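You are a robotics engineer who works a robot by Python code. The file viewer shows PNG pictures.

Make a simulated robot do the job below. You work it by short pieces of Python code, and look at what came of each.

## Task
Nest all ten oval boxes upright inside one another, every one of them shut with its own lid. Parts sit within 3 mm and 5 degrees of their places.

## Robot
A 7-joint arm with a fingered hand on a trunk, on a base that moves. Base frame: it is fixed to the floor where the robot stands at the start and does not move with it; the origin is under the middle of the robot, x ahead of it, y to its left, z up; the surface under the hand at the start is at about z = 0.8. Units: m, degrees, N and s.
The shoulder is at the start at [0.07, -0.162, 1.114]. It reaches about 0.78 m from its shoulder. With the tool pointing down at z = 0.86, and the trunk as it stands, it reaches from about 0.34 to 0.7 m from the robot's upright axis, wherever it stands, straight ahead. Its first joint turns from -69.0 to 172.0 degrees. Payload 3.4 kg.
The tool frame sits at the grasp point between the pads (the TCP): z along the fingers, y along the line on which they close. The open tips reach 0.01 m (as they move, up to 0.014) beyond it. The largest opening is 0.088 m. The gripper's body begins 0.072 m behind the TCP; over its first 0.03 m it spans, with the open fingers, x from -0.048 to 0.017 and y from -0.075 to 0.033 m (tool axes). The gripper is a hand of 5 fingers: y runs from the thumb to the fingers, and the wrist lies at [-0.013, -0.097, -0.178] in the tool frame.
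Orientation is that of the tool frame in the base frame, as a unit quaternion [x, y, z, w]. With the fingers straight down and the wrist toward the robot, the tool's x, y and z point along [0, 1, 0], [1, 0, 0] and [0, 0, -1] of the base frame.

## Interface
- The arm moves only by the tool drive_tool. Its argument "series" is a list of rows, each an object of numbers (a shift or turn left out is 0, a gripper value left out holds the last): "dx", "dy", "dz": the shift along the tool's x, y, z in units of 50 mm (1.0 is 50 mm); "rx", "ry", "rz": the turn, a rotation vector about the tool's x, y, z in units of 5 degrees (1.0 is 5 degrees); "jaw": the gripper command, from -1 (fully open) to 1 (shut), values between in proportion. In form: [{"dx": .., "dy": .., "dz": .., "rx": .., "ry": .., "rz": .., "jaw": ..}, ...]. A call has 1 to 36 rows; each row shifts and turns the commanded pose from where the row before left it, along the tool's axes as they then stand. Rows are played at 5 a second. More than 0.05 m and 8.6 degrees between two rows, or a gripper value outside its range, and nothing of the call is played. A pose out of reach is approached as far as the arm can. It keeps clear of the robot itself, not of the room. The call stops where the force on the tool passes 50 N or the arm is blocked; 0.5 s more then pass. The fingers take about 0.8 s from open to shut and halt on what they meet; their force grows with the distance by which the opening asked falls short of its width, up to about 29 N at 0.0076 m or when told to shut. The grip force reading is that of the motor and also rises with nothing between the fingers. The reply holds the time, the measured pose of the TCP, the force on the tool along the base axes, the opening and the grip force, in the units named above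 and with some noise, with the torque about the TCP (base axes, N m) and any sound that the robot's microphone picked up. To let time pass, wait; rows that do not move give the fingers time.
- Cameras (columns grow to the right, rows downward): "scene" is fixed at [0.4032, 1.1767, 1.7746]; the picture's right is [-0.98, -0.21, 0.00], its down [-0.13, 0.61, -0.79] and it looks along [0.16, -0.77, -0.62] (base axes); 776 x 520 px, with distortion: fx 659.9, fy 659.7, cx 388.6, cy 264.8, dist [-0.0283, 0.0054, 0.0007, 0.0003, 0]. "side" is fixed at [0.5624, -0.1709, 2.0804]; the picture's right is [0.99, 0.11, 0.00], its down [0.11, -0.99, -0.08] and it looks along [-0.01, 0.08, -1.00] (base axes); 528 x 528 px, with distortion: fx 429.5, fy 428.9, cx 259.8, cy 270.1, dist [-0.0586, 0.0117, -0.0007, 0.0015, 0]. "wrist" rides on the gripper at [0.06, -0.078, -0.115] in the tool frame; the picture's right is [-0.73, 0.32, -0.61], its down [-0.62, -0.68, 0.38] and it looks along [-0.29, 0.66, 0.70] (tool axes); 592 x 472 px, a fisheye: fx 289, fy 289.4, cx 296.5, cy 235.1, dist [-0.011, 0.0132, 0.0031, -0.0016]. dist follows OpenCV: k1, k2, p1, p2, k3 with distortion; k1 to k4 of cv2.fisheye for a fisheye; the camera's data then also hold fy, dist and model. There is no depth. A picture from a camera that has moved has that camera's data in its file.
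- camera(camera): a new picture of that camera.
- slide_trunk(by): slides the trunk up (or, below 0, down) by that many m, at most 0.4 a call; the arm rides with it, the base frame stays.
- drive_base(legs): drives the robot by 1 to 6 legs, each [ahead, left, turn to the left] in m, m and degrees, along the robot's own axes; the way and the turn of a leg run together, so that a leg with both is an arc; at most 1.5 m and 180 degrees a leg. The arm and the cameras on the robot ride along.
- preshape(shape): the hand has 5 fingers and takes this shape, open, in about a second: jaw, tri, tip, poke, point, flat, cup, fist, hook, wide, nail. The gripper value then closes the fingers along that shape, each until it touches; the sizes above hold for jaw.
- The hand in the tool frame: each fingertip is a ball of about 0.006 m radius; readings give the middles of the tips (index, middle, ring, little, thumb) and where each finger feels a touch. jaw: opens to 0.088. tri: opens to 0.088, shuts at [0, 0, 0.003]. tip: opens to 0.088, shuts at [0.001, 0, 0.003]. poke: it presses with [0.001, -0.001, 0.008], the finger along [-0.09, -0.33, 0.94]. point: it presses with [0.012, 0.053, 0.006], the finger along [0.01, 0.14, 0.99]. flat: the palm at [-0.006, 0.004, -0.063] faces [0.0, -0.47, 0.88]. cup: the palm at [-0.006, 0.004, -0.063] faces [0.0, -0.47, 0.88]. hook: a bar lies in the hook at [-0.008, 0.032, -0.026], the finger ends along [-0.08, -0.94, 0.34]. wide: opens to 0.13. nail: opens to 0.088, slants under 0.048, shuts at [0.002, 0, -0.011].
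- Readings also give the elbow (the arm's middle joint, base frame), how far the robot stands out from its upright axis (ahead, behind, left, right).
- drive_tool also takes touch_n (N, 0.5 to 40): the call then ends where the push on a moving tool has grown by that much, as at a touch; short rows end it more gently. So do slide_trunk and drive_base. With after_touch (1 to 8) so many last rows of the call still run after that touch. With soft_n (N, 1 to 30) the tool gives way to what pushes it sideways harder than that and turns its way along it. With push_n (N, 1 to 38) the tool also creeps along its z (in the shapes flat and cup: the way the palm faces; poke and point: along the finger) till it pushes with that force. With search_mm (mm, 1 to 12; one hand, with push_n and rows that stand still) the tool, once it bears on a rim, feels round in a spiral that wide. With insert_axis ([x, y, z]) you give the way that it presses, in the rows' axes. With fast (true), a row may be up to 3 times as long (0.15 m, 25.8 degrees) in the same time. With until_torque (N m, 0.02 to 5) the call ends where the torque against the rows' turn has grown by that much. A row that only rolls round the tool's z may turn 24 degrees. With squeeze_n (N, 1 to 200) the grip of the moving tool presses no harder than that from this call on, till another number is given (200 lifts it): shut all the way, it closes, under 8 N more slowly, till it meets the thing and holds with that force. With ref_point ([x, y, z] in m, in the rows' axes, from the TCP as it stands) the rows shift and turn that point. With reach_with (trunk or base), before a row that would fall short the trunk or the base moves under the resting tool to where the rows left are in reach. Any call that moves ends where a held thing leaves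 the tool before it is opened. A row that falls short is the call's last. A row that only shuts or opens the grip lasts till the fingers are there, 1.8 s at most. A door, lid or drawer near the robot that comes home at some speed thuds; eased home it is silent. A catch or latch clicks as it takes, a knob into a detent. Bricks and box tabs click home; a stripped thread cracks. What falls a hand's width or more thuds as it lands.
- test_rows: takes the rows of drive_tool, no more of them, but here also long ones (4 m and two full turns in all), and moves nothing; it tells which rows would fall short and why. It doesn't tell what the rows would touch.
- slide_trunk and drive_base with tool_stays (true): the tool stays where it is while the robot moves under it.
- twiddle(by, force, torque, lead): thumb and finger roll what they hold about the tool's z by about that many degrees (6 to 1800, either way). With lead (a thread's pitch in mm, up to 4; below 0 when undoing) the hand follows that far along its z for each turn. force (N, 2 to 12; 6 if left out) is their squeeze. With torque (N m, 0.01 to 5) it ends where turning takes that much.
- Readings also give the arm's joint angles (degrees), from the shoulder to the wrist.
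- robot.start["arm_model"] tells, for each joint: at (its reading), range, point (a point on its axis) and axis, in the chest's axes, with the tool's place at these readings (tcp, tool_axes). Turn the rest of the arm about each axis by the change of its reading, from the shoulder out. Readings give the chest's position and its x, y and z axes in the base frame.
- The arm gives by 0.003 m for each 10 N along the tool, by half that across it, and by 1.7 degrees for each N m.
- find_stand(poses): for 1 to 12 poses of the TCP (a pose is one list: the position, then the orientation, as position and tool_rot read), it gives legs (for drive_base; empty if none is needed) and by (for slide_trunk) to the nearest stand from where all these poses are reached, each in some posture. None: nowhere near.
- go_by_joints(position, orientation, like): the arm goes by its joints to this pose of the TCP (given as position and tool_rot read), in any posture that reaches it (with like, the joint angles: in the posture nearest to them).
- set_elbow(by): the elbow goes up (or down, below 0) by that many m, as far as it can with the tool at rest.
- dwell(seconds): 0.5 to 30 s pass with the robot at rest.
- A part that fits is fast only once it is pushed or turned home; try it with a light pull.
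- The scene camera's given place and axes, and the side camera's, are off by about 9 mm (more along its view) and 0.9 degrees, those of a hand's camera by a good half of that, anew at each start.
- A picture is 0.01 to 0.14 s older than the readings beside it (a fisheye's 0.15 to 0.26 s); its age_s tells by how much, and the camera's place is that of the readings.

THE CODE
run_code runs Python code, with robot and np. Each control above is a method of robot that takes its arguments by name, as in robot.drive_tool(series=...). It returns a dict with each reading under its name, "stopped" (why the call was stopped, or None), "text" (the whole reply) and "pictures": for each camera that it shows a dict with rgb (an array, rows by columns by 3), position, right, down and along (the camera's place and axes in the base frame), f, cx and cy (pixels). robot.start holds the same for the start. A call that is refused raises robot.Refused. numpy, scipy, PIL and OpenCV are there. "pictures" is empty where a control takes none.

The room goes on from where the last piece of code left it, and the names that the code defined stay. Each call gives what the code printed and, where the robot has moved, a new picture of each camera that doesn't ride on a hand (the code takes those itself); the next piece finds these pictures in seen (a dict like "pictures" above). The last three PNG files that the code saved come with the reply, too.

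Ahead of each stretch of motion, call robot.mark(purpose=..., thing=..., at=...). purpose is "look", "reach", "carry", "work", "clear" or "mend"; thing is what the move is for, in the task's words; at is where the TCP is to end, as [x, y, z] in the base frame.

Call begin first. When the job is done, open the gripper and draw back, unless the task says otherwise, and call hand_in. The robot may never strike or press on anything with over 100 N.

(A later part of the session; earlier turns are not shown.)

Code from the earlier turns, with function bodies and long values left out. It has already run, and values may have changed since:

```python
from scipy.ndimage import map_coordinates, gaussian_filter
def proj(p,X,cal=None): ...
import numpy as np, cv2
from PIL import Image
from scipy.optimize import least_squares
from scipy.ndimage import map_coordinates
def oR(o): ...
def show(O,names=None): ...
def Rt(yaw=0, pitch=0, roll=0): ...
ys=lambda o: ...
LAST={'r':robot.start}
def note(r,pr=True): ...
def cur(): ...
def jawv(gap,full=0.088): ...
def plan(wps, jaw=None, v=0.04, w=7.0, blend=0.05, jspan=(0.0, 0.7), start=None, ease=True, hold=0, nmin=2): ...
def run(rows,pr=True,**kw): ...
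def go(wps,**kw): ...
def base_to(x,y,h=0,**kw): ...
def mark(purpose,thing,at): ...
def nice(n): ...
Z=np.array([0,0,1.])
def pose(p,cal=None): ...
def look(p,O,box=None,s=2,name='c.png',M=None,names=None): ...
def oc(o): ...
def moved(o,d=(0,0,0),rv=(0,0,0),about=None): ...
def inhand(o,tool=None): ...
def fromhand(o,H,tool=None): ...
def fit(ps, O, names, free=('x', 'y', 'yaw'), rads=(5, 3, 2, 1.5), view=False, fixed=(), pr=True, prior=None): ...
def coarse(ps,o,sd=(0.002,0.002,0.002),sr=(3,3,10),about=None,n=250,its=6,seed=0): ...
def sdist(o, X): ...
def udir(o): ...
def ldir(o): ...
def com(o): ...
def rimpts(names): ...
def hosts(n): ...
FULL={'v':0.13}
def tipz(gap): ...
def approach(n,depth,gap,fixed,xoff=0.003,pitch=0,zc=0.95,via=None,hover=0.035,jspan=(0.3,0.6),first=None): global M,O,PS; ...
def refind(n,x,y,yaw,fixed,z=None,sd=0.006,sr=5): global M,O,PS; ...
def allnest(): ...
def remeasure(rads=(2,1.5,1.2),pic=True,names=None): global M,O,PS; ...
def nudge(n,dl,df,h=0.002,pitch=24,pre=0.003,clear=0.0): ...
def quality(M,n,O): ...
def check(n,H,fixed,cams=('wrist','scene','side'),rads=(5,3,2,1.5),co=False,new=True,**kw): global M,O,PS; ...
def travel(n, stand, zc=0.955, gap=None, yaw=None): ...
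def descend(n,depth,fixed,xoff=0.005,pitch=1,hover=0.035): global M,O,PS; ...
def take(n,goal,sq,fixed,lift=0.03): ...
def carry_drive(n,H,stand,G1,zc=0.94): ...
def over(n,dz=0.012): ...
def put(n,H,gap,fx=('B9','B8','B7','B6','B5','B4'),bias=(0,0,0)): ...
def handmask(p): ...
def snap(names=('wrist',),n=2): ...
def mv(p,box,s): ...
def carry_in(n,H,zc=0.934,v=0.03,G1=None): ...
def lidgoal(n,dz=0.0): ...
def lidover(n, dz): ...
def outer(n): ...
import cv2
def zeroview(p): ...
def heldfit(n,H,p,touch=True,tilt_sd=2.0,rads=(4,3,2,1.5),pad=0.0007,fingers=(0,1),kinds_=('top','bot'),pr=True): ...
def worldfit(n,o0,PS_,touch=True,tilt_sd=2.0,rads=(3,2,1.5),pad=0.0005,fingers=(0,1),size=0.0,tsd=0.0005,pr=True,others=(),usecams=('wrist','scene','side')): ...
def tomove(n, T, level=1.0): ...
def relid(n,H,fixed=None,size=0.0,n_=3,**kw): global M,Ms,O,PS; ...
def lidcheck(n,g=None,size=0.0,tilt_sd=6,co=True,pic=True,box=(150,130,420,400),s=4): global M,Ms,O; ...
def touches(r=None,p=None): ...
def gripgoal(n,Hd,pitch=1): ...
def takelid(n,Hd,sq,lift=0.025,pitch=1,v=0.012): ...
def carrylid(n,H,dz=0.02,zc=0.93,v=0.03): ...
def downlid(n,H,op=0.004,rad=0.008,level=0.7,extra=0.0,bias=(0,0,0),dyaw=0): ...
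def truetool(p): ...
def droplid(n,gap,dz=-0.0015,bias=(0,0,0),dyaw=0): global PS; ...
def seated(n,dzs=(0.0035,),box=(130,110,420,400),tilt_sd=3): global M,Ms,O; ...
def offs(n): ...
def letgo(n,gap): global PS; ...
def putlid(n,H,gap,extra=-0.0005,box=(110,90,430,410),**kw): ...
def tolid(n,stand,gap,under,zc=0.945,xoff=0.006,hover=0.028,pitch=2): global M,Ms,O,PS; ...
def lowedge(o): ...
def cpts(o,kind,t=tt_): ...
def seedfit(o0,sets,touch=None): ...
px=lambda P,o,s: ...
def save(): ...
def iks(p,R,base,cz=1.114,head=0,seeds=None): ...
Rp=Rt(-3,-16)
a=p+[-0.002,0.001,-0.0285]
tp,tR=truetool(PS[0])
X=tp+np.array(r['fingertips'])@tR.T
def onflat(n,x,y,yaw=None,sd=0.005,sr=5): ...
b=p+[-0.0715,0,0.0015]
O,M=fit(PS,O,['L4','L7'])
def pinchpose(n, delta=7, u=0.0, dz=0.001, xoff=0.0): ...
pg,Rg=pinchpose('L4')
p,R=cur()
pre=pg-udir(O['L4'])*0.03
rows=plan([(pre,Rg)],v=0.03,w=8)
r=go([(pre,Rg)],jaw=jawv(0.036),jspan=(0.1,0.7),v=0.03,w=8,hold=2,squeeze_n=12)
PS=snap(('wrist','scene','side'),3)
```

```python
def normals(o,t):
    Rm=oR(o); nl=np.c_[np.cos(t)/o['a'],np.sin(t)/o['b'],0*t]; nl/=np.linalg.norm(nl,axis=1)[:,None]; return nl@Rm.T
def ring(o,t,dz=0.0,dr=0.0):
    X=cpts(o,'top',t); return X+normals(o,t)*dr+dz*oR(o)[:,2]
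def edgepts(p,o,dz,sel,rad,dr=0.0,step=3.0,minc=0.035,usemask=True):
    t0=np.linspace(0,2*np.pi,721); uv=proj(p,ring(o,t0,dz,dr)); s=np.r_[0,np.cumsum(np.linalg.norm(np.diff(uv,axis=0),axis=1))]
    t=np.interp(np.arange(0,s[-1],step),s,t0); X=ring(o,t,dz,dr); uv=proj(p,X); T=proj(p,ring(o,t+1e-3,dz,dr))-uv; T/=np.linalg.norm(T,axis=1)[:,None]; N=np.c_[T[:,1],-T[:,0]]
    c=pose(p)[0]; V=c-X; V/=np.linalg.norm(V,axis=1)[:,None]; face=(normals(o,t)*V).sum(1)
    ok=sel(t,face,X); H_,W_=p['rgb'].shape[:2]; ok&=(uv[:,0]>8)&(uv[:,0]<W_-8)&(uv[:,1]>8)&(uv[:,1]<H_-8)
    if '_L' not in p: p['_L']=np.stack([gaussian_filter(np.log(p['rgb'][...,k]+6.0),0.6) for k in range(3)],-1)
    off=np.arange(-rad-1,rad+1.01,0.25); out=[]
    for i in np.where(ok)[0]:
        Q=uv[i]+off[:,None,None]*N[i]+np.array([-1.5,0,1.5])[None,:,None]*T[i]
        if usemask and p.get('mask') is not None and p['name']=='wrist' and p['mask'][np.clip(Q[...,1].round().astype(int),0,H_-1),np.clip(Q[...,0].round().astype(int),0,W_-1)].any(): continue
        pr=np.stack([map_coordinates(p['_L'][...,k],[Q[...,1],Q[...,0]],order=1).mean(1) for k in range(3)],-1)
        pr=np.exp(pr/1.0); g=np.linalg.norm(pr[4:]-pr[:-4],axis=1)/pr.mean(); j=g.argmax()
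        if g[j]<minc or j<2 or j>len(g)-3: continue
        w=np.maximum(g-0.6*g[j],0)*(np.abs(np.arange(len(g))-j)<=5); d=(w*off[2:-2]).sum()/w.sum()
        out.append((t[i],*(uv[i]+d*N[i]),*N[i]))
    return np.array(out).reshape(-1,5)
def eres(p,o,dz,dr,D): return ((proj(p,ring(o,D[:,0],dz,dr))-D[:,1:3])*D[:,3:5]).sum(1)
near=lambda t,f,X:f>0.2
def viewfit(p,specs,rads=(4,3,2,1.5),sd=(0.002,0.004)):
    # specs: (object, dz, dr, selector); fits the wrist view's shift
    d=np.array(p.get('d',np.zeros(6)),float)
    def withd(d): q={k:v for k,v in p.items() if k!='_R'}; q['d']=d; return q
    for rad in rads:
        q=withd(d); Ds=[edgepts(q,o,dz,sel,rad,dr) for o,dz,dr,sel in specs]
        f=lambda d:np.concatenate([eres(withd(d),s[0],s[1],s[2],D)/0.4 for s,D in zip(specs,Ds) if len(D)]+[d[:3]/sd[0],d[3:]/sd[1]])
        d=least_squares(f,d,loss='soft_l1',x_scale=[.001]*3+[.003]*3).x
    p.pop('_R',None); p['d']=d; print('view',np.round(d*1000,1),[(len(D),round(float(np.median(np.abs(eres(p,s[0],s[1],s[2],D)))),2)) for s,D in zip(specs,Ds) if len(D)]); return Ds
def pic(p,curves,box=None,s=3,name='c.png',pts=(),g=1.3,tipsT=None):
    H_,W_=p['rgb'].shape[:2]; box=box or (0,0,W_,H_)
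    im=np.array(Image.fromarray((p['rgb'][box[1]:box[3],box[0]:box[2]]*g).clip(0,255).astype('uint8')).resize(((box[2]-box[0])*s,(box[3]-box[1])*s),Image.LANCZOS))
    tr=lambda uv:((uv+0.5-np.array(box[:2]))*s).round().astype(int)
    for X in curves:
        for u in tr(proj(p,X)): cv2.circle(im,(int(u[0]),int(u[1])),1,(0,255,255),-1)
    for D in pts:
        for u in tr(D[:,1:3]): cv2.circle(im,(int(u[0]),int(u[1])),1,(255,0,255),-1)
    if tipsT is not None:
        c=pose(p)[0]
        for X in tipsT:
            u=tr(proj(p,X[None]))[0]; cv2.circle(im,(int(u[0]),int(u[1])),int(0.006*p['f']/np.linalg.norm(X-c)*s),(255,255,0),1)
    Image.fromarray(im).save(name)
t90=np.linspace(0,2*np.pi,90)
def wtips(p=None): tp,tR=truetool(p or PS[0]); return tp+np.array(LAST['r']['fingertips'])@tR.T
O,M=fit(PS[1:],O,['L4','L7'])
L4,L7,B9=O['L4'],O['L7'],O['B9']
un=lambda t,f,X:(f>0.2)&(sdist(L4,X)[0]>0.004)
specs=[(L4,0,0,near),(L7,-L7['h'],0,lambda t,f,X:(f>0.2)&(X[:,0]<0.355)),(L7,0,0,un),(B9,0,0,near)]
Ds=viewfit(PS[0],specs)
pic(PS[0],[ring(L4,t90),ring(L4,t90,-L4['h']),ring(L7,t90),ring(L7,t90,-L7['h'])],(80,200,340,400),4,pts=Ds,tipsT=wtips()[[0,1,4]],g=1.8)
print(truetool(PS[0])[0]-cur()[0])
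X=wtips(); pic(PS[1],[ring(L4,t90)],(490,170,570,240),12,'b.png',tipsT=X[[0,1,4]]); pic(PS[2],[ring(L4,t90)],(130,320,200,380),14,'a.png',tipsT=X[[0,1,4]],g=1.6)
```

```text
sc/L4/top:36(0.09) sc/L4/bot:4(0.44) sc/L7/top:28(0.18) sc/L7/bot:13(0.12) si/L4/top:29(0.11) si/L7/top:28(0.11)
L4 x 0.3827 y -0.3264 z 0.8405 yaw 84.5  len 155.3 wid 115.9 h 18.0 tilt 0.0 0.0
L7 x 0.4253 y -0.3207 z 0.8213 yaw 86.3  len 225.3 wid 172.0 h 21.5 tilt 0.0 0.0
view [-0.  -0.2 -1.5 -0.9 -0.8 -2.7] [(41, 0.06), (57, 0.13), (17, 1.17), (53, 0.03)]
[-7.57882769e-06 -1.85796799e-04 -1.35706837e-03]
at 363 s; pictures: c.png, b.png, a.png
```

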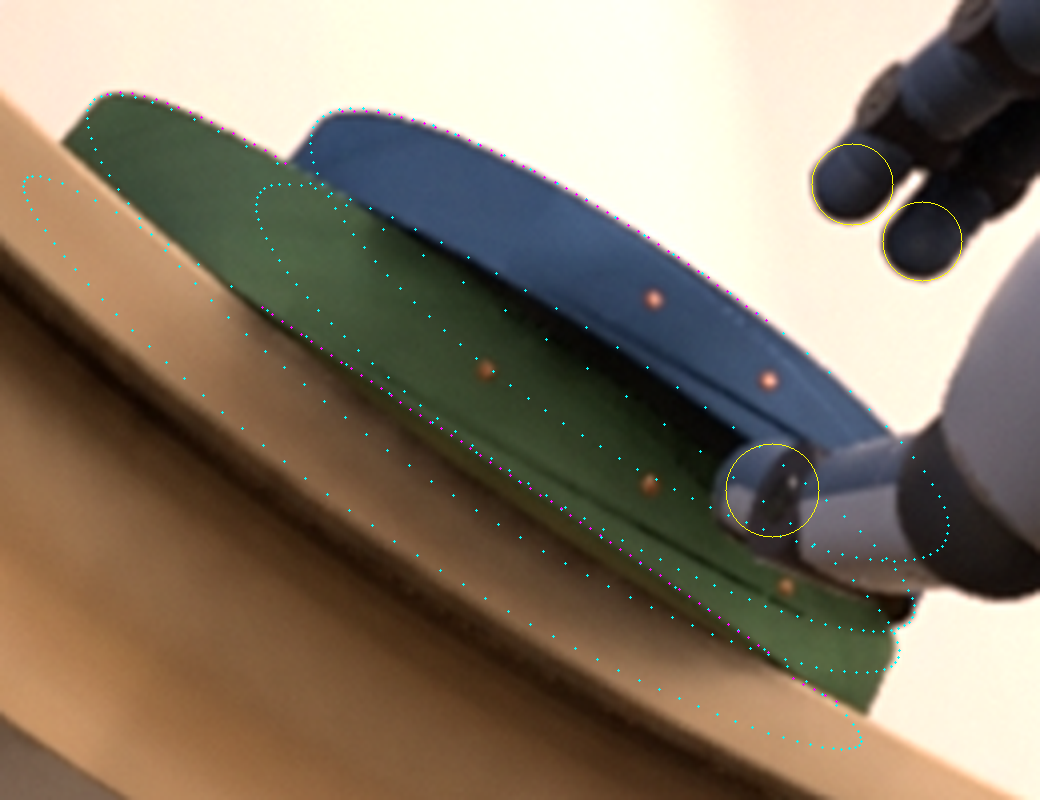

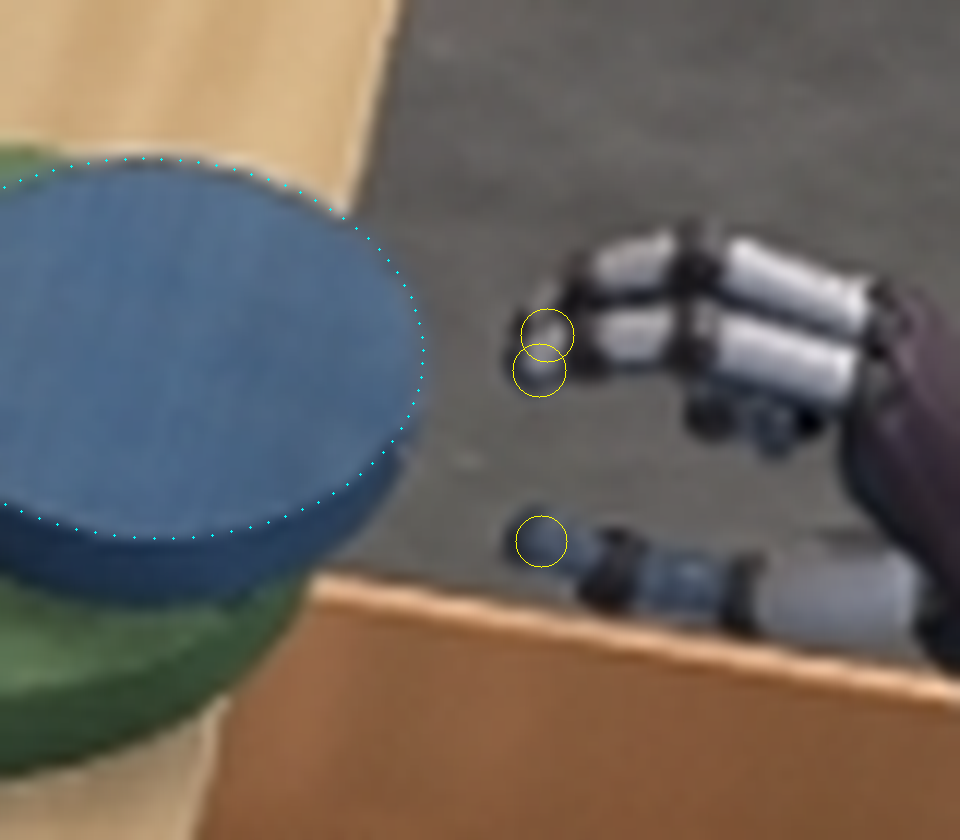

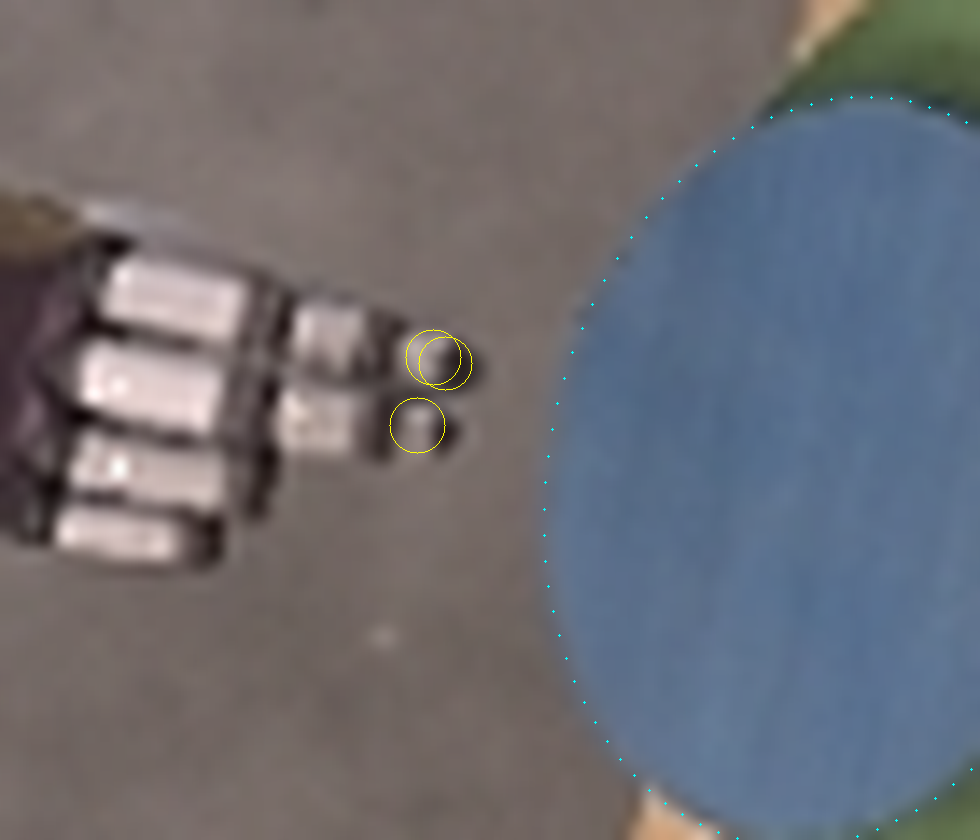

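```python
def lidco(o,X):
    # (along, inward from the band's outer face, height over the band's lower edge) in mm
    L=(np.atleast_2d(X)-oc(o))@oR(o); return np.round(np.c_[L[:,0],-sdist(o,np.atleast_2d(X))[0],L[:,2]+o['h']]*1000,1)
O['L4']['h']=0.0185
pg,Rg=pinchpose('L4',u=0.0004,dz=0.0005); tp,tR=truetool(PS[0]); p,R=cur()
r=go([(pg+(p-tp),Rg@tR.T@R)],v=0.01,hold=1)
r=run([{'jaw':1.0},{'dx':0.},{'dx':0.}],squeeze_n=12); print(r['fingertips'])
PS=snap(('wrist','scene','side'),3)
O,M=fit(PS[1:],O,['L4'],fixed=['L7']); L4=O['L4']
specs=[(L4,0,0,near),(L7,-L7['h'],0,lambda t,f,X:(f>0.2)&(X[:,0]<0.355)),(B9,0,0,near)]
Ds=viewfit(PS[0],specs); X=wtips()[[0,1,4]]
print('tips',lidco(L4,X).tolist()); print('touch',lidco(L4,[t for t in touches() if t is not None]).tolist())
pic(PS[0],[ring(L4,t90),ring(L4,t90,-L4['h'])],(120,190,380,390),4,pts=Ds,tipsT=X,g=1.8)
pic(PS[1],[ring(L4,t90)],(480,170,560,240),12,'b.png',tipsT=X); pic(PS[2],[ring(L4,t90)],(140,320,210,380),14,'a.png',tipsT=X,g=1.6)
```

```text
t 363.9 pos [0.3262, -0.3223, 0.8329] yaw -5.2 pitch 82.7 roll -0.7 F [0.5, 0.2, 0.1] T [0.01, 0.0, -0.03] gap 0.0366 ff 0.0 
   q [16.7, 51.8, -58.3, 84.4, -96.2, -72.3, 147.0] chest [-0.1986, -0.021, 1.1154] ["joints allow a turn about the tool's z of: [180.0, -190.0]"]
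t 366.0 pos [0.326, -0.3222, 0.8333] yaw -5.1 pitch 82.7 roll -0.6 F [0.0, -0.2, 2.2] T [-0.01, -0.05, -0.01] gap 0.0139 ff 12.3 
   q [16.7, 51.8, -58.3, 84.4, -96.2, -72.4, 147.1] chest [-0.1983, -0.0199, 1.1164] ['mean force: [-0.02, 0.07, 0.83]', 'touch: [[0.0072, 0.0081, 0.0045], [-0.0077, 0.0077, 0.0045], -, -, [0.0, -0.0113, 0.0009]]', "joints allow a turn about the tool's z of: [180.0, -190.0]"]
[[0.0067, 0.0113, 0.0042], [-0.0078, 0.0124, 0.004], [-0.0209, -0.006, -0.0519], [-0.0308, -0.0059, -0.0565], [0.0002, -0.015, 0.0021]]
sc/L4/top:32(0.09) sc/L4/bot:4(0.44) si/L4/top:23(0.15)
L4 x 0.3820 y -0.3271 z 0.8405 yaw 85.5  len 155.3 wid 115.9 h 18.5 tilt 0.0 0.0
view [-0.1 -1.1 -2.4 -5.3 -0.1 -1.4] [(31, 0.07), (64, 0.18), (52, 0.05)]
tips [[8.3, 4.8, 20.9], [-6.2, 4.5, 22.0], [2.0, -0.6, -4.9]]
touch [[8.9, 4.6, 17.7], [-6.1, 4.4, 17.3], [1.8, -1.3, -1.0]]
at 366 s; pictures: scene, side, c.png, b.png, a.png
```

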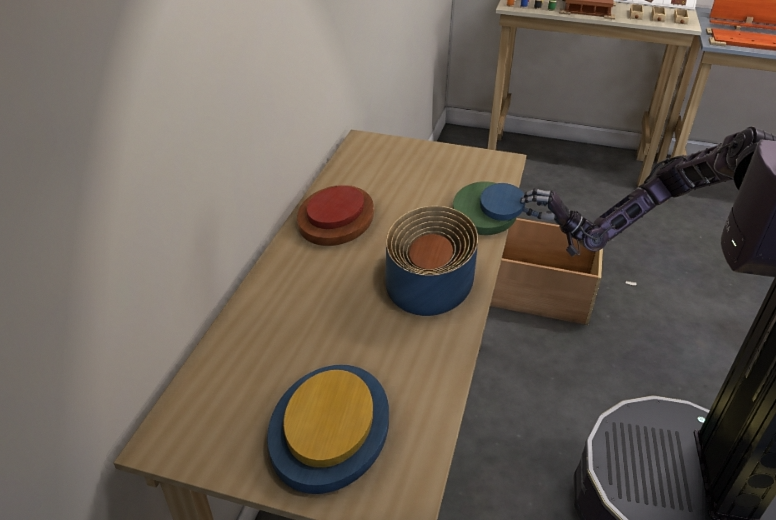

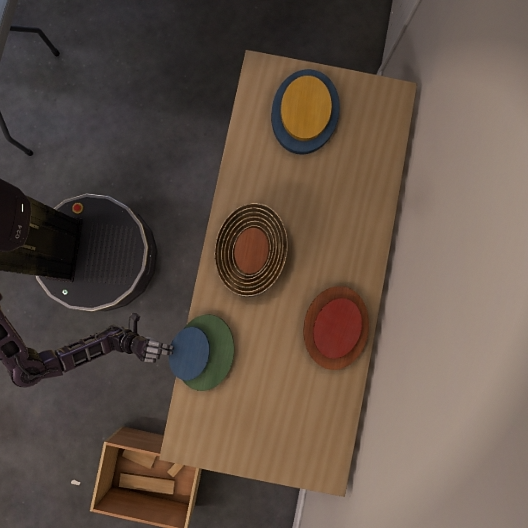

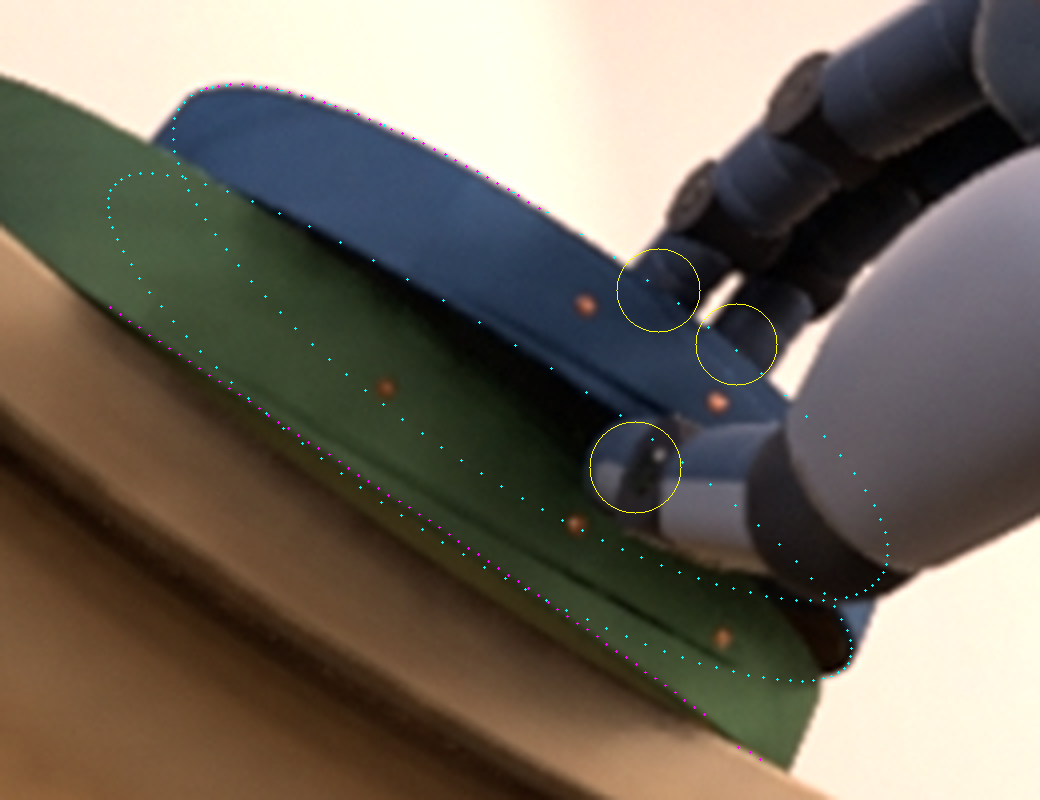

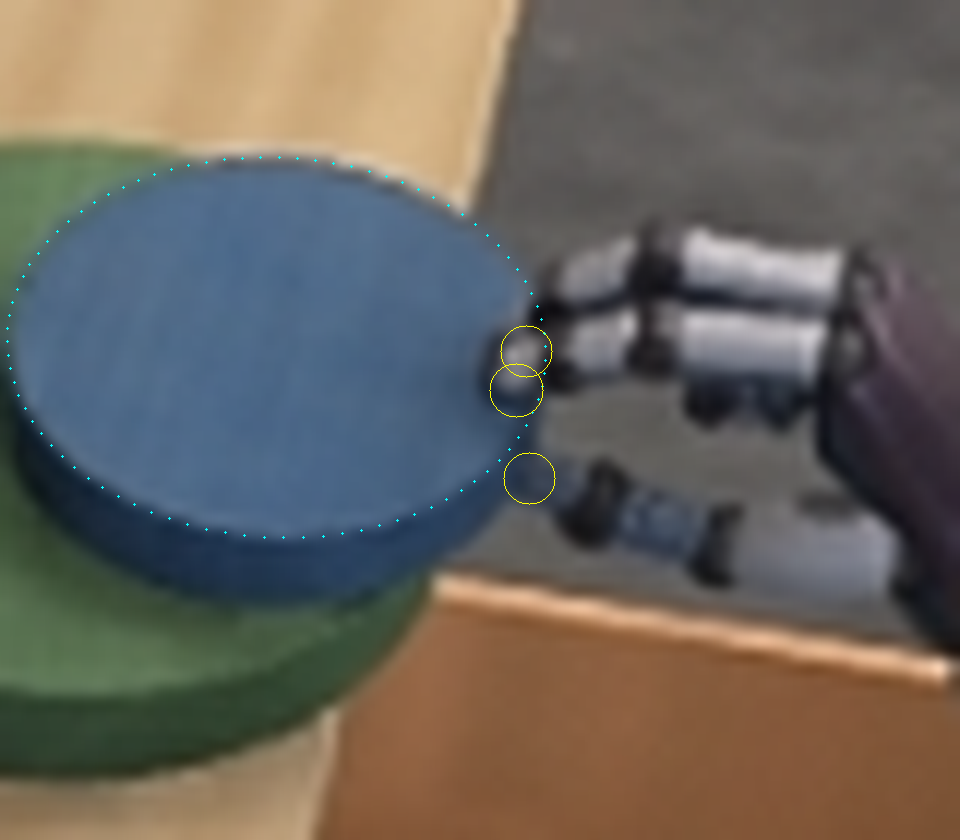

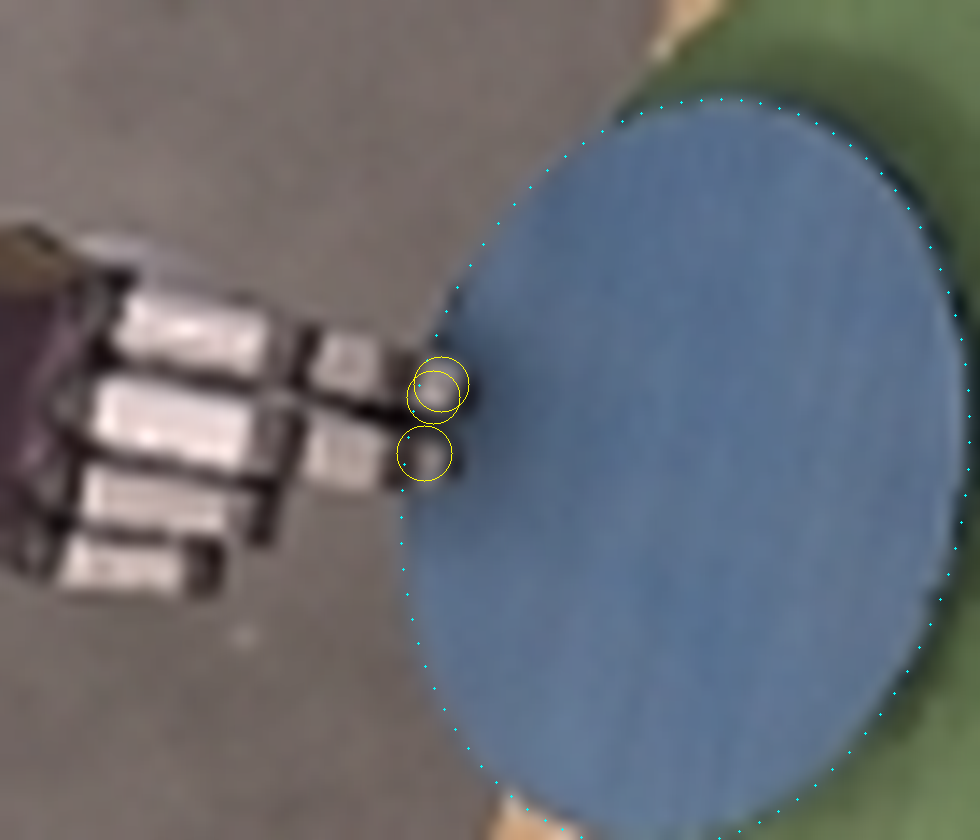

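```python
HL=inhand(O['L4'],truetool(PS[0]))
p,R=cur(); mark('carry',nice('L4'),p+0.02*Z)
r=go([(p+0.02*Z+udir(O['L4'])*0.006,R)],v=0.007,hold=3); print(r['fingertips'])
PS=snap(('wrist','scene','side'),3)
def rimfit(n,H,others=(),rads=(5,3,2,1.5),specs=None,pr=True,sdp=0.004,sdr=0.15,usecams=('wrist','scene','side'),g=None,under=True):
    # held lid seen from any side; the prior keeps the pinched edge near the fingers
    global Ds
    p0=PS[0]; tl=truetool(p0); o0=g or fromhand(O[n],H,tl); piv=tl[0]; x=np.zeros(6); mk=lambda x:moved(o0,d=x[:3],rv=x[3:],about=piv)
    for rad in rads:
        o=mk(x); S=[]
        for p in PS:
            if p['name'] not in usecams: continue
            up_=(pose(p)[0]-oc(o))@oR(o)[:,2]; rd=rad if p['name']=='wrist' else min(rad,2.0)
            far_=lambda X:np.linalg.norm(X-piv,axis=1)>0.022
            if p['name']=='wrist':
                sp=[(0,0,(lambda t,f,X:(f>0.15)&far_(X)) if up_<0.01 else (lambda t,f,X:far_(X))),(-o['h'],0,(lambda t,f,X:(np.abs(f)>0.15)&far_(X)) if (up_<-o['h']-0.012 and under) else (lambda t,f,X:(f>0.15)&far_(X)))]
            else: sp=[(0,0,lambda t,f,X:far_(X))]+([(-o['h'],0,lambda t,f,X:(f>0.45)&far_(X))] if p['name']=='scene' else [])
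            for dz,dr,sel in sp:
                D=edgepts(p,o,dz,sel,rd,dr,step=3 if p['name']=='wrist' else 1.5,minc=0.06)
                if len(D): S.append((p,dz,dr,D))
        f=lambda x:np.concatenate([eres(p,mk(x),dz,dr,D)/0.35 for p,dz,dr,D in S]+[x[:3]/sdp,x[3:]/sdr])
        x=least_squares(f,x,loss='cauchy',x_scale=[.001]*3+[.02]*3).x
    o=mk(x); O[n]=o; Hn=inhand(o,tl); Ds=S
    if pr:
        print(' '.join('%s/%s:%d(%.2f)'%(p['name'][:2],'top' if dz==0 else 'bot',len(D),np.median(np.abs(eres(p,o,dz,dr,D)))) for p,dz,dr,D in S)); show(O,[n])
        v=Hn[1][:,2]; print('lid normal in hand: tool dips %.1f below the lid plane, roll %.1f'%(np.degrees(np.arcsin(-v[2])),np.degrees(np.arcsin(v[0]))),'touch',lidco(o,[t for t in touches() if t is not None]).tolist() if LAST['r'].get('touch') else None)
    return Hn
def pics(n,bw=(100,150,400,400),bs=None,bd=None):
    o=O[n]; cv=[ring(o,t90),ring(o,t90,-o['h'])]; X=wtips()[[0,1,4]]
    for p,nm,b,s in zip(PS,('c.png','b.png','a.png'),(bw,bs,bd),(4,7,7)):
        if b is None: c=proj(p,oc(o)[None])[0].astype(int); b=(c[0]-70,c[1]-60,c[0]+70,c[1]+60)
        pic(p,cv,tuple(int(v) for v in b),s,nm,pts=[D for q,_,_,D in Ds if q is p],tipsT=X,g=1.5)
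viewfit(PS[0],[(L7,0,0,lambda t,f,X:(f>0.2)&(np.abs(X[:,1]+0.32)>0.085)),(L7,-L7['h'],0,lambda t,f,X:(f>0.2)&(X[:,0]<0.355)),(B9,0,0,near)])
HL=rimfit('L4',HL,under=False); pics('L4')
```

```text
t 367.7 pos [0.3305, -0.3219, 0.8539] yaw -5.2 pitch 82.9 roll -0.5 F [0.4, -0.6, 0.6] T [-0.01, -0.08, 0.0] gap 0.013 ff 12.0 
   q [14.7, 52.3, -52.5, 87.9, -96.6, -68.1, 145.0] chest [-0.1976, -0.0207, 1.1171] ['mean force: [0.19, 0.0, 0.8]', 'touch: [[0.0062, 0.0064, 0.0028], [-0.008, 0.006, 0.0015], -, -, [-0.0016, -0.0124, -0.0035]]', "joints allow a turn about the tool's z of: [160.0, -200.0]"]
[[0.0061, 0.01, 0.0032], [-0.0082, 0.0095, 0.0025], [-0.0207, -0.0056, -0.0546], [-0.0317, -0.0038, -0.0593], [-0.0007, -0.014, 0.0021]]
view [  1.7   4.1   9.    0.2 -26.2  10. ] [(7, 0.69), (70, 0.27), (48, 0.03)]
wr/top:32(0.19) wr/bot:38(0.13) sc/top:21(0.63) sc/bot:17(0.47) si/top:44(0.37)
L4 x 0.3958 y -0.3299 z 0.8551 yaw 70.1  len 155.3 wid 115.9 h 18.5 tilt 3.3 7.5
lid normal in hand: tool dips 0.1 below the lid plane, roll -2.8 touch [[-7.4, 5.6, 17.6], [-21.4, 6.0, 17.9], [-17.5, -1.9, -0.7]]
at 368 s; pictures: scene, side, c.png, b.png, a.png
```

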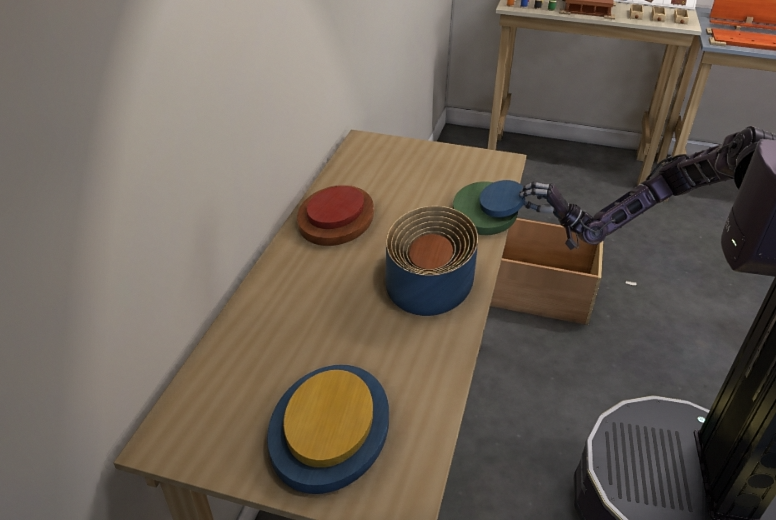

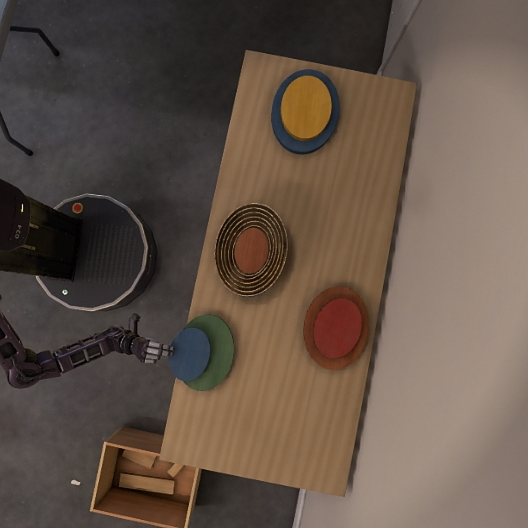

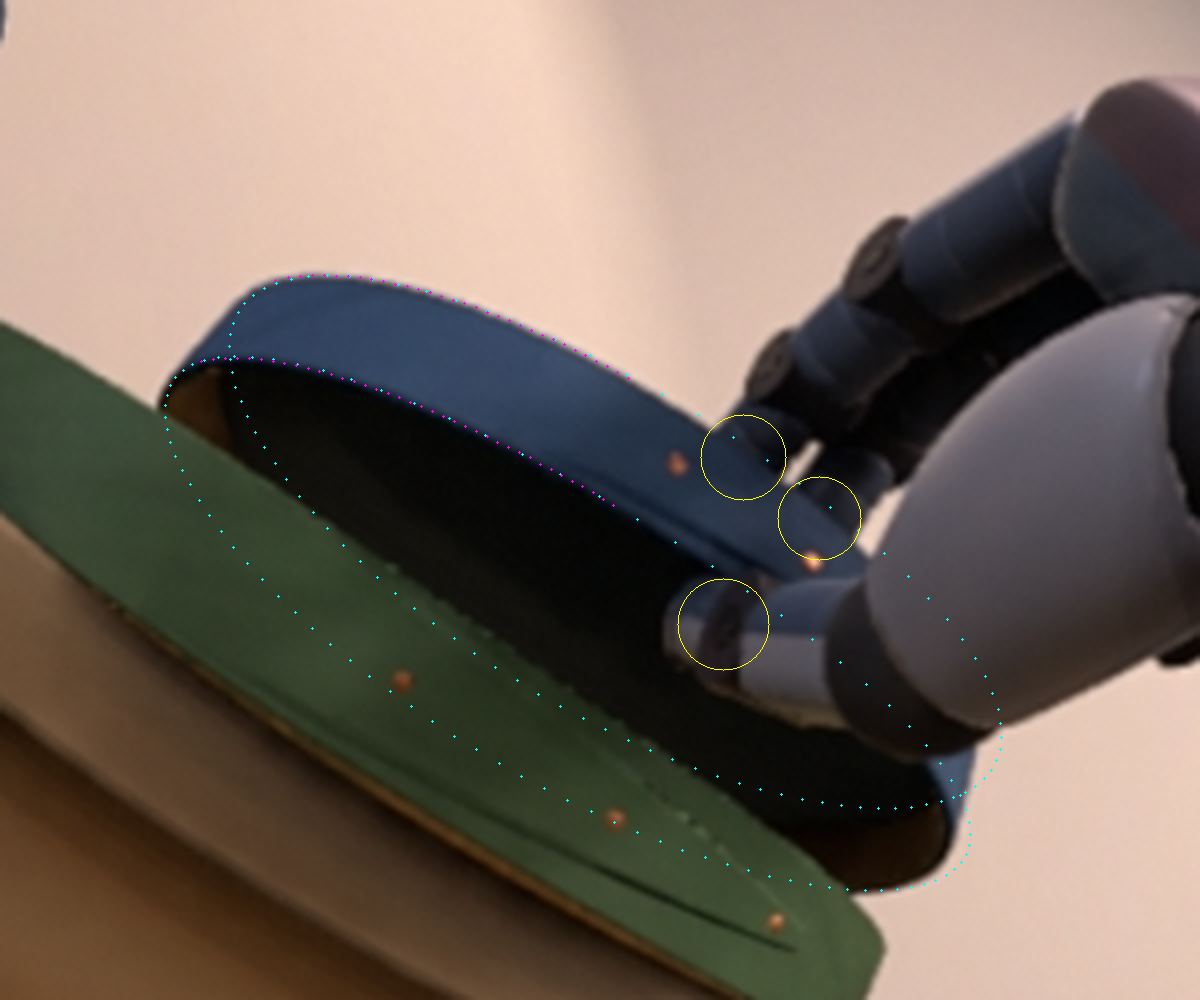

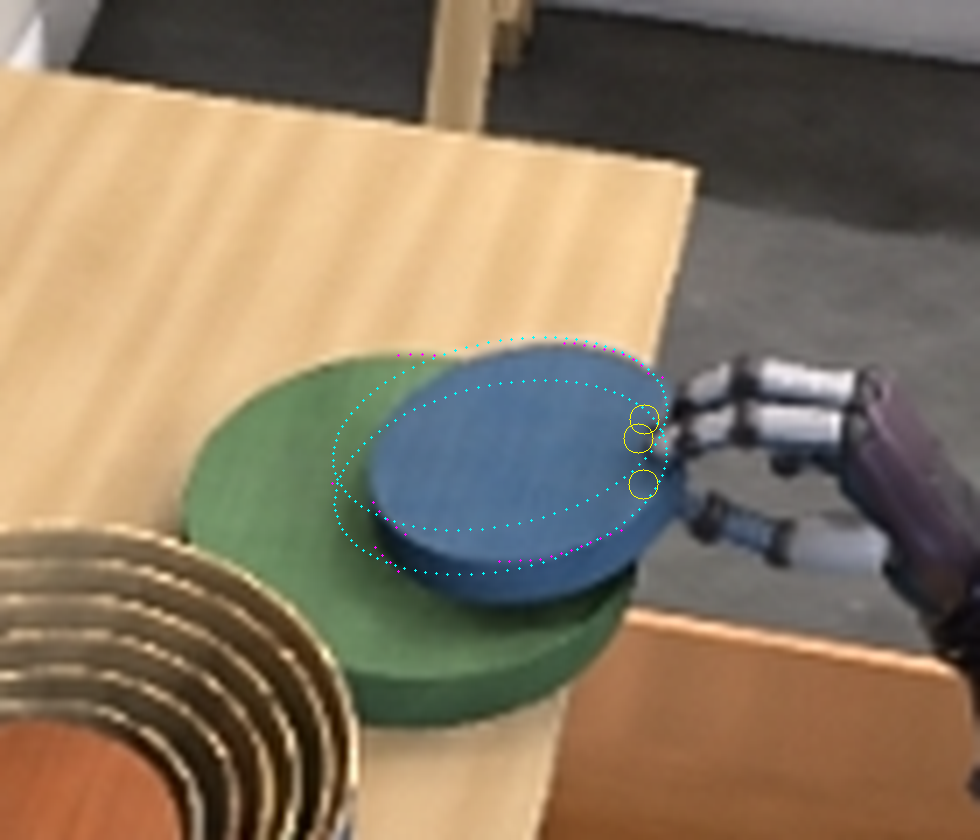

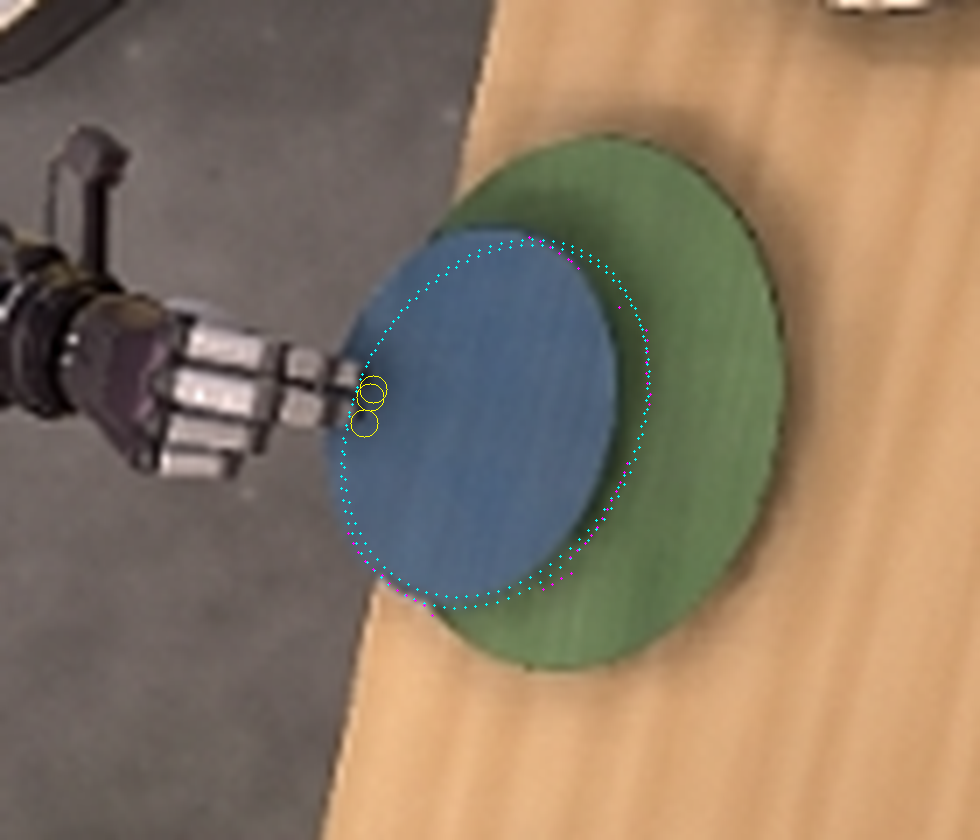

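```python
p,R=cur(); O['L4']=dict(O['L4'],x=0.3815,y=-0.3275,z=0.8405,yaw=np.radians(85),tx=0.,ty=0.)
pg,Rg=pinchpose('L4',delta=-1,u=0.001,dz=0.0015); print(pg)
mark('mend',nice('L4'),pg)
r=go([(p-0.017*Z-udir(O['L4'])*0.002,R)],v=0.008,squeeze_n=4)
print(robot.test_rows(series=plan([(pg,Rg)],v=0.004,w=3))['text'][:100])
r=run([{'jaw':jawv(0.030)}],pr=False)
r=go([(pg,Rg)],v=0.004,w=3,hold=3); print(r['fingertips'])
PS=snap(('wrist','scene','side'),4)
O,M=fit(PS[1:],O,['L4','L7'],rads=(3,2,1.5)); L4,L7=O['L4'],O['L7']
specs=[(L4,0,0,near),(L7,-L7['h'],0,lambda t,f,X:(f>0.2)&(X[:,0]<0.355)),(B9,0,0,near)]
Ds=viewfit(PS[0],specs,sd=(0.0012,0.002)); X=wtips()[[0,1,4]]
print('tips',lidco(L4,X).tolist(),truetool(PS[0])[0]-cur()[0])
pic(PS[0],[ring(L4,t90),ring(L4,t90,-L4['h'])],(120,190,380,390),4,pts=Ds,tipsT=X,g=1.8)
pic(PS[1],[ring(L4,t90)],(480,170,560,240),12,'b.png',tipsT=X); pic(PS[2],[ring(L4,t90)],(140,320,210,380),14,'a.png',tipsT=X,g=1.6)
```

```text
[ 0.3215331  -0.32225358  0.83269764]
t 369.0 pos [0.329, -0.3212, 0.8375] yaw -5.1 pitch 82.8 roll -0.6 F [0.0, -0.5, 1.2] T [-0.02, -0.04, -0.04] gap 0.0145 ff 4.2 
   q [14.5, 50.4, -53.4, 84.1, -98.6, -69.5, 147.4] chest [-0.1976, -0.0207, 1.1171] ['touch: [[0.0068, 0.0074, 0.0035], [-0.0066, 0.0073, 0.0033], -, -, [-0.0003, -0.0132, -0.0026]]', "joints allow a turn about the tool's z of: [170.0, -190.0]"]
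every row is in reach
fingertips at the last pose, as now bent (base frame): [[0.324, -0.316, 0.843]
t 372.0 pos [0.3208, -0.3226, 0.8324] yaw 168.6 pitch 88.9 roll -173.5 F [0.6, 0.2, 0.3] T [-0.03, 0.03, 0.05] gap 0.0298 ff 0.1 
   q [11.7, 43.5, -46.0, 74.0, -112.5, -74.1, 156.6] chest [-0.1987, -0.0212, 1.116] ['mean force: [0.15, 0.0, 0.15]', "joints allow a turn about the tool's z of: [40.0, -170.0]"]
[[0.0069, 0.0217, 0.0044], [-0.0072, 0.0209, 0.0038], [-0.0213, -0.006, -0.0469], [-0.0303, -0.0083, -0.0517], [-0.0003, -0.0219, 0.0019]]
sc/L4/top:32(0.06) sc/L4/bot:3(0.61) sc/L7/top:28(0.18) sc/L7/bot:13(0.09) si/L4/top:23(0.09) si/L7/top:27(0.11)
L4 x 0.3814 y -0.3272 z 0.8405 yaw 83.9  len 155.3 wid 115.9 h 18.5 tilt 0.0 0.0
L7 x 0.4246 y -0.3210 z 0.8213 yaw 86.6  len 225.3 wid 172.0 h 21.5 tilt 0.0 0.0
view [ 0.1  0.4 -0.1  2.   0.6 -0.9] [(33, 0.07), (67, 0.14), (53, 0.03)]
tips [[6.0, 1.5, 31.0], [-8.1, 1.1, 30.2], [-1.4, 0.3, -12.6]] [ 0.00075988  0.00068459 -0.00115216]
at 372 s; pictures: scene, side, c.png, b.png, a.png
```

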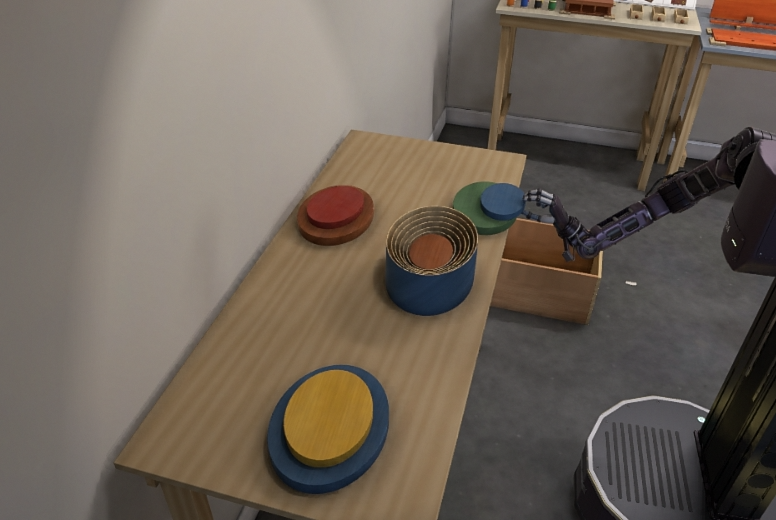

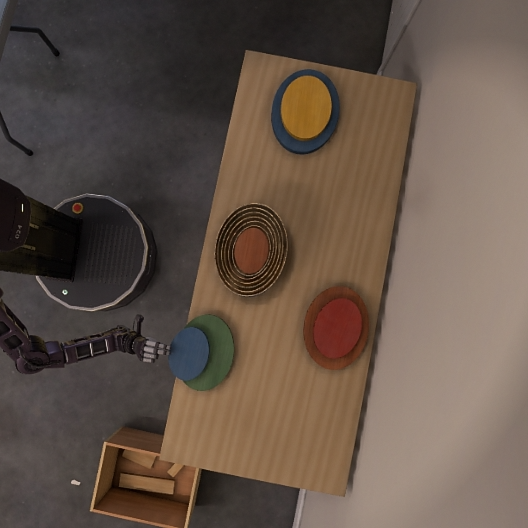

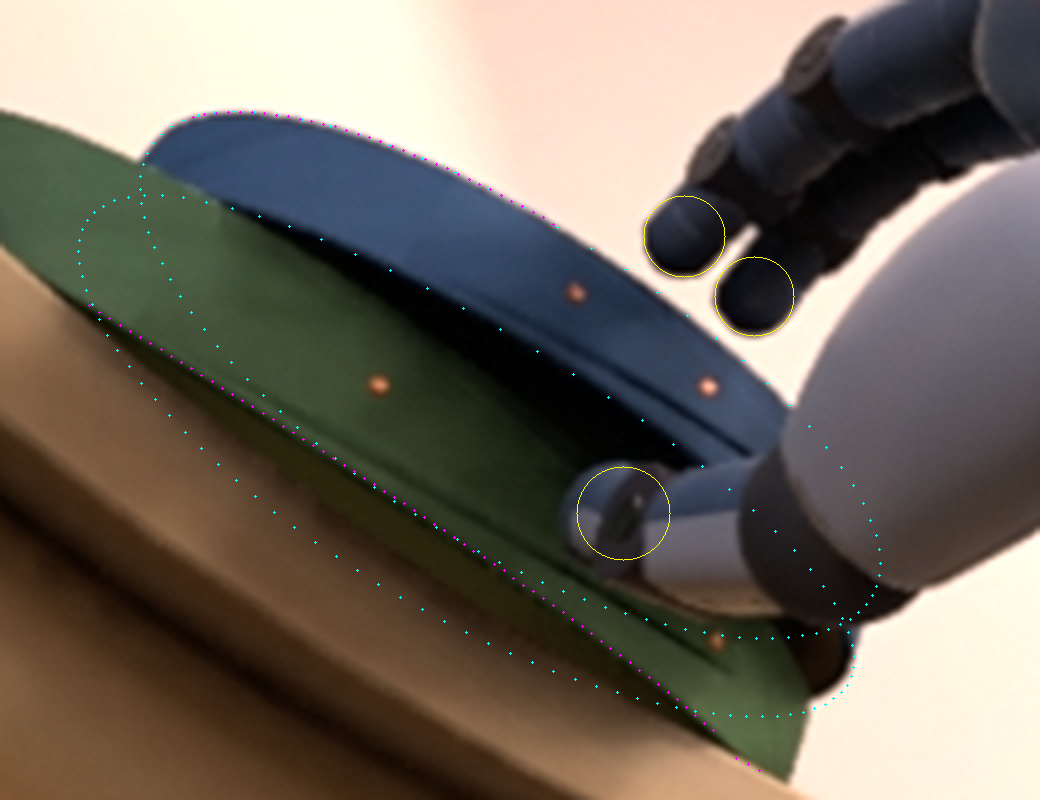

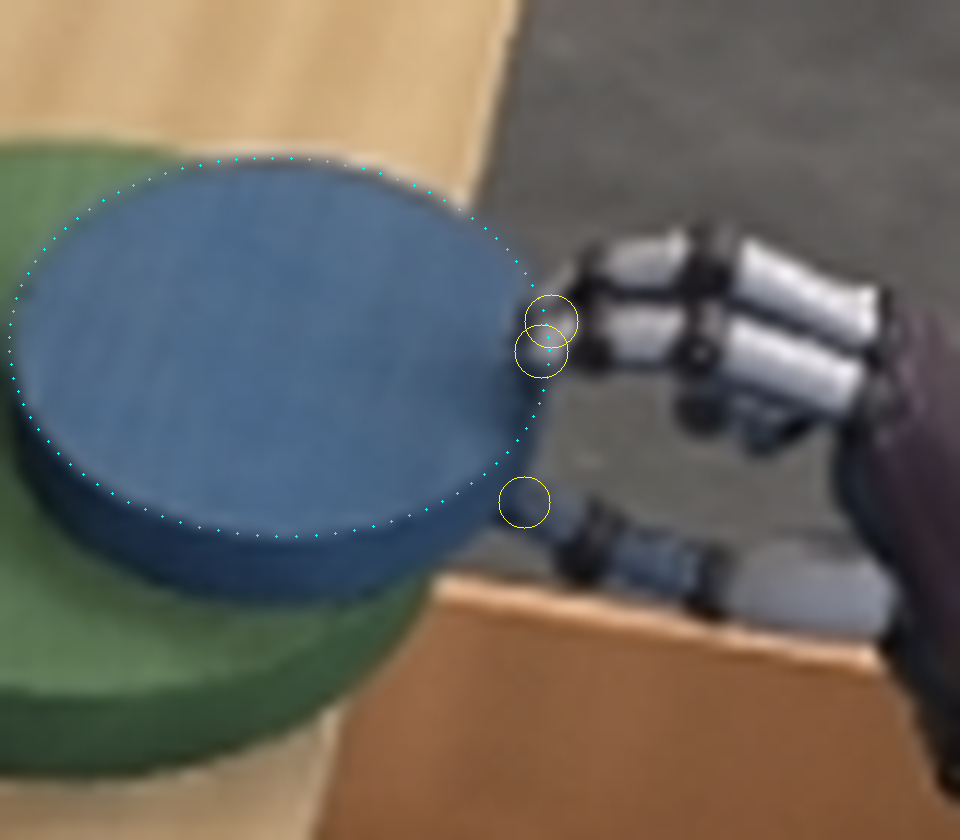

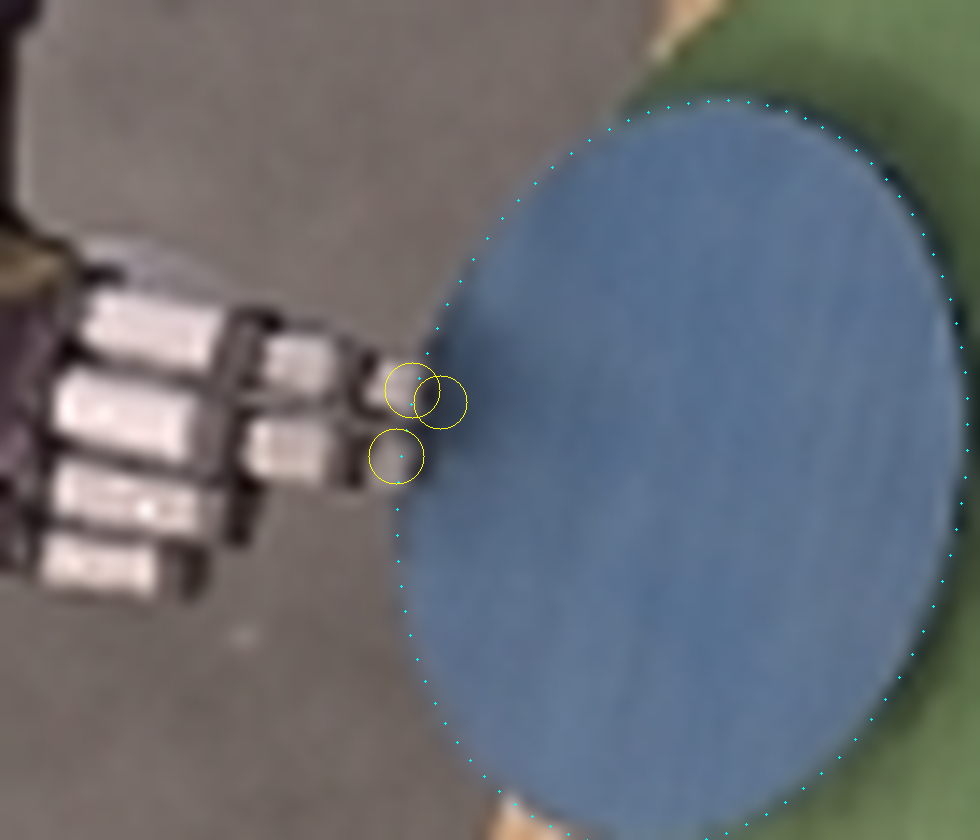

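```python
def feel(n=6):
    T=[];C=[]
    for i in range(n):
        r=robot.camera(camera='side') if i else LAST['r']
        if 'fingertips' not in r: print('no readings in camera reply',list(r)); break
        T.append(r['fingertips']); C.append([[np.nan]*3 if t is None else t for t in r.get('touch',[None]*5)])
    T=np.mean(T,0)*1000; C=np.array(C,float)*1000
    for i in (0,1,4):
        c=C[:,i][~np.isnan(C[:,i,0])]
        if len(c): c=c.mean(0); d=c-T[i]; print(['index','middle','','','thumb'][i],'tip',np.round(T[i],1),'contact',np.round(c,1),'normal toward tip side %.0f deg'%np.degrees(np.arctan2(d[2],abs(d[1]))))
        else: print(i,'no touch',np.round(T[i],1))
mark('reach',nice('L4'),cur()[0])
r=run([{'jaw':1.0},{'dx':0.},{'dx':0.}],squeeze_n=12); feel()
```

```text
t 373.8 pos [0.3207, -0.3226, 0.8328] yaw 166.1 pitch 88.8 roll -171.3 F [-0.2, -0.2, 1.3] T [0.03, -0.05, -0.02] gap 0.0119 ff 12.1 
   q [11.7, 43.5, -46.0, 74.0, -112.5, -74.1, 156.6] chest [-0.1989, -0.0211, 1.1161] ['mean force: [-0.15, -0.06, 0.46]', 'touch: [[0.0081, 0.0084, 0.004], [-0.0078, 0.0067, 0.0038], -, -, [0.0001, -0.0111, 0.0021]]', "joints allow a turn about the tool's z of: [40.0, -170.0]"]
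no readings in camera reply ['stopped', 'text', 'taken', 'pictures']
index tip [ 7.5 10.9  3.8] contact [8.1 8.4 4. ] normal toward tip side 5 deg
middle tip [-8.4 10.6  3. ] contact [-7.8  6.7  3.8] normal toward tip side 12 deg
thumb tip [  0.6 -15.    2.5] contact [  0.1 -11.1   2.1] normal toward tip side -6 deg
at 374 s; pictures: scene, side
```

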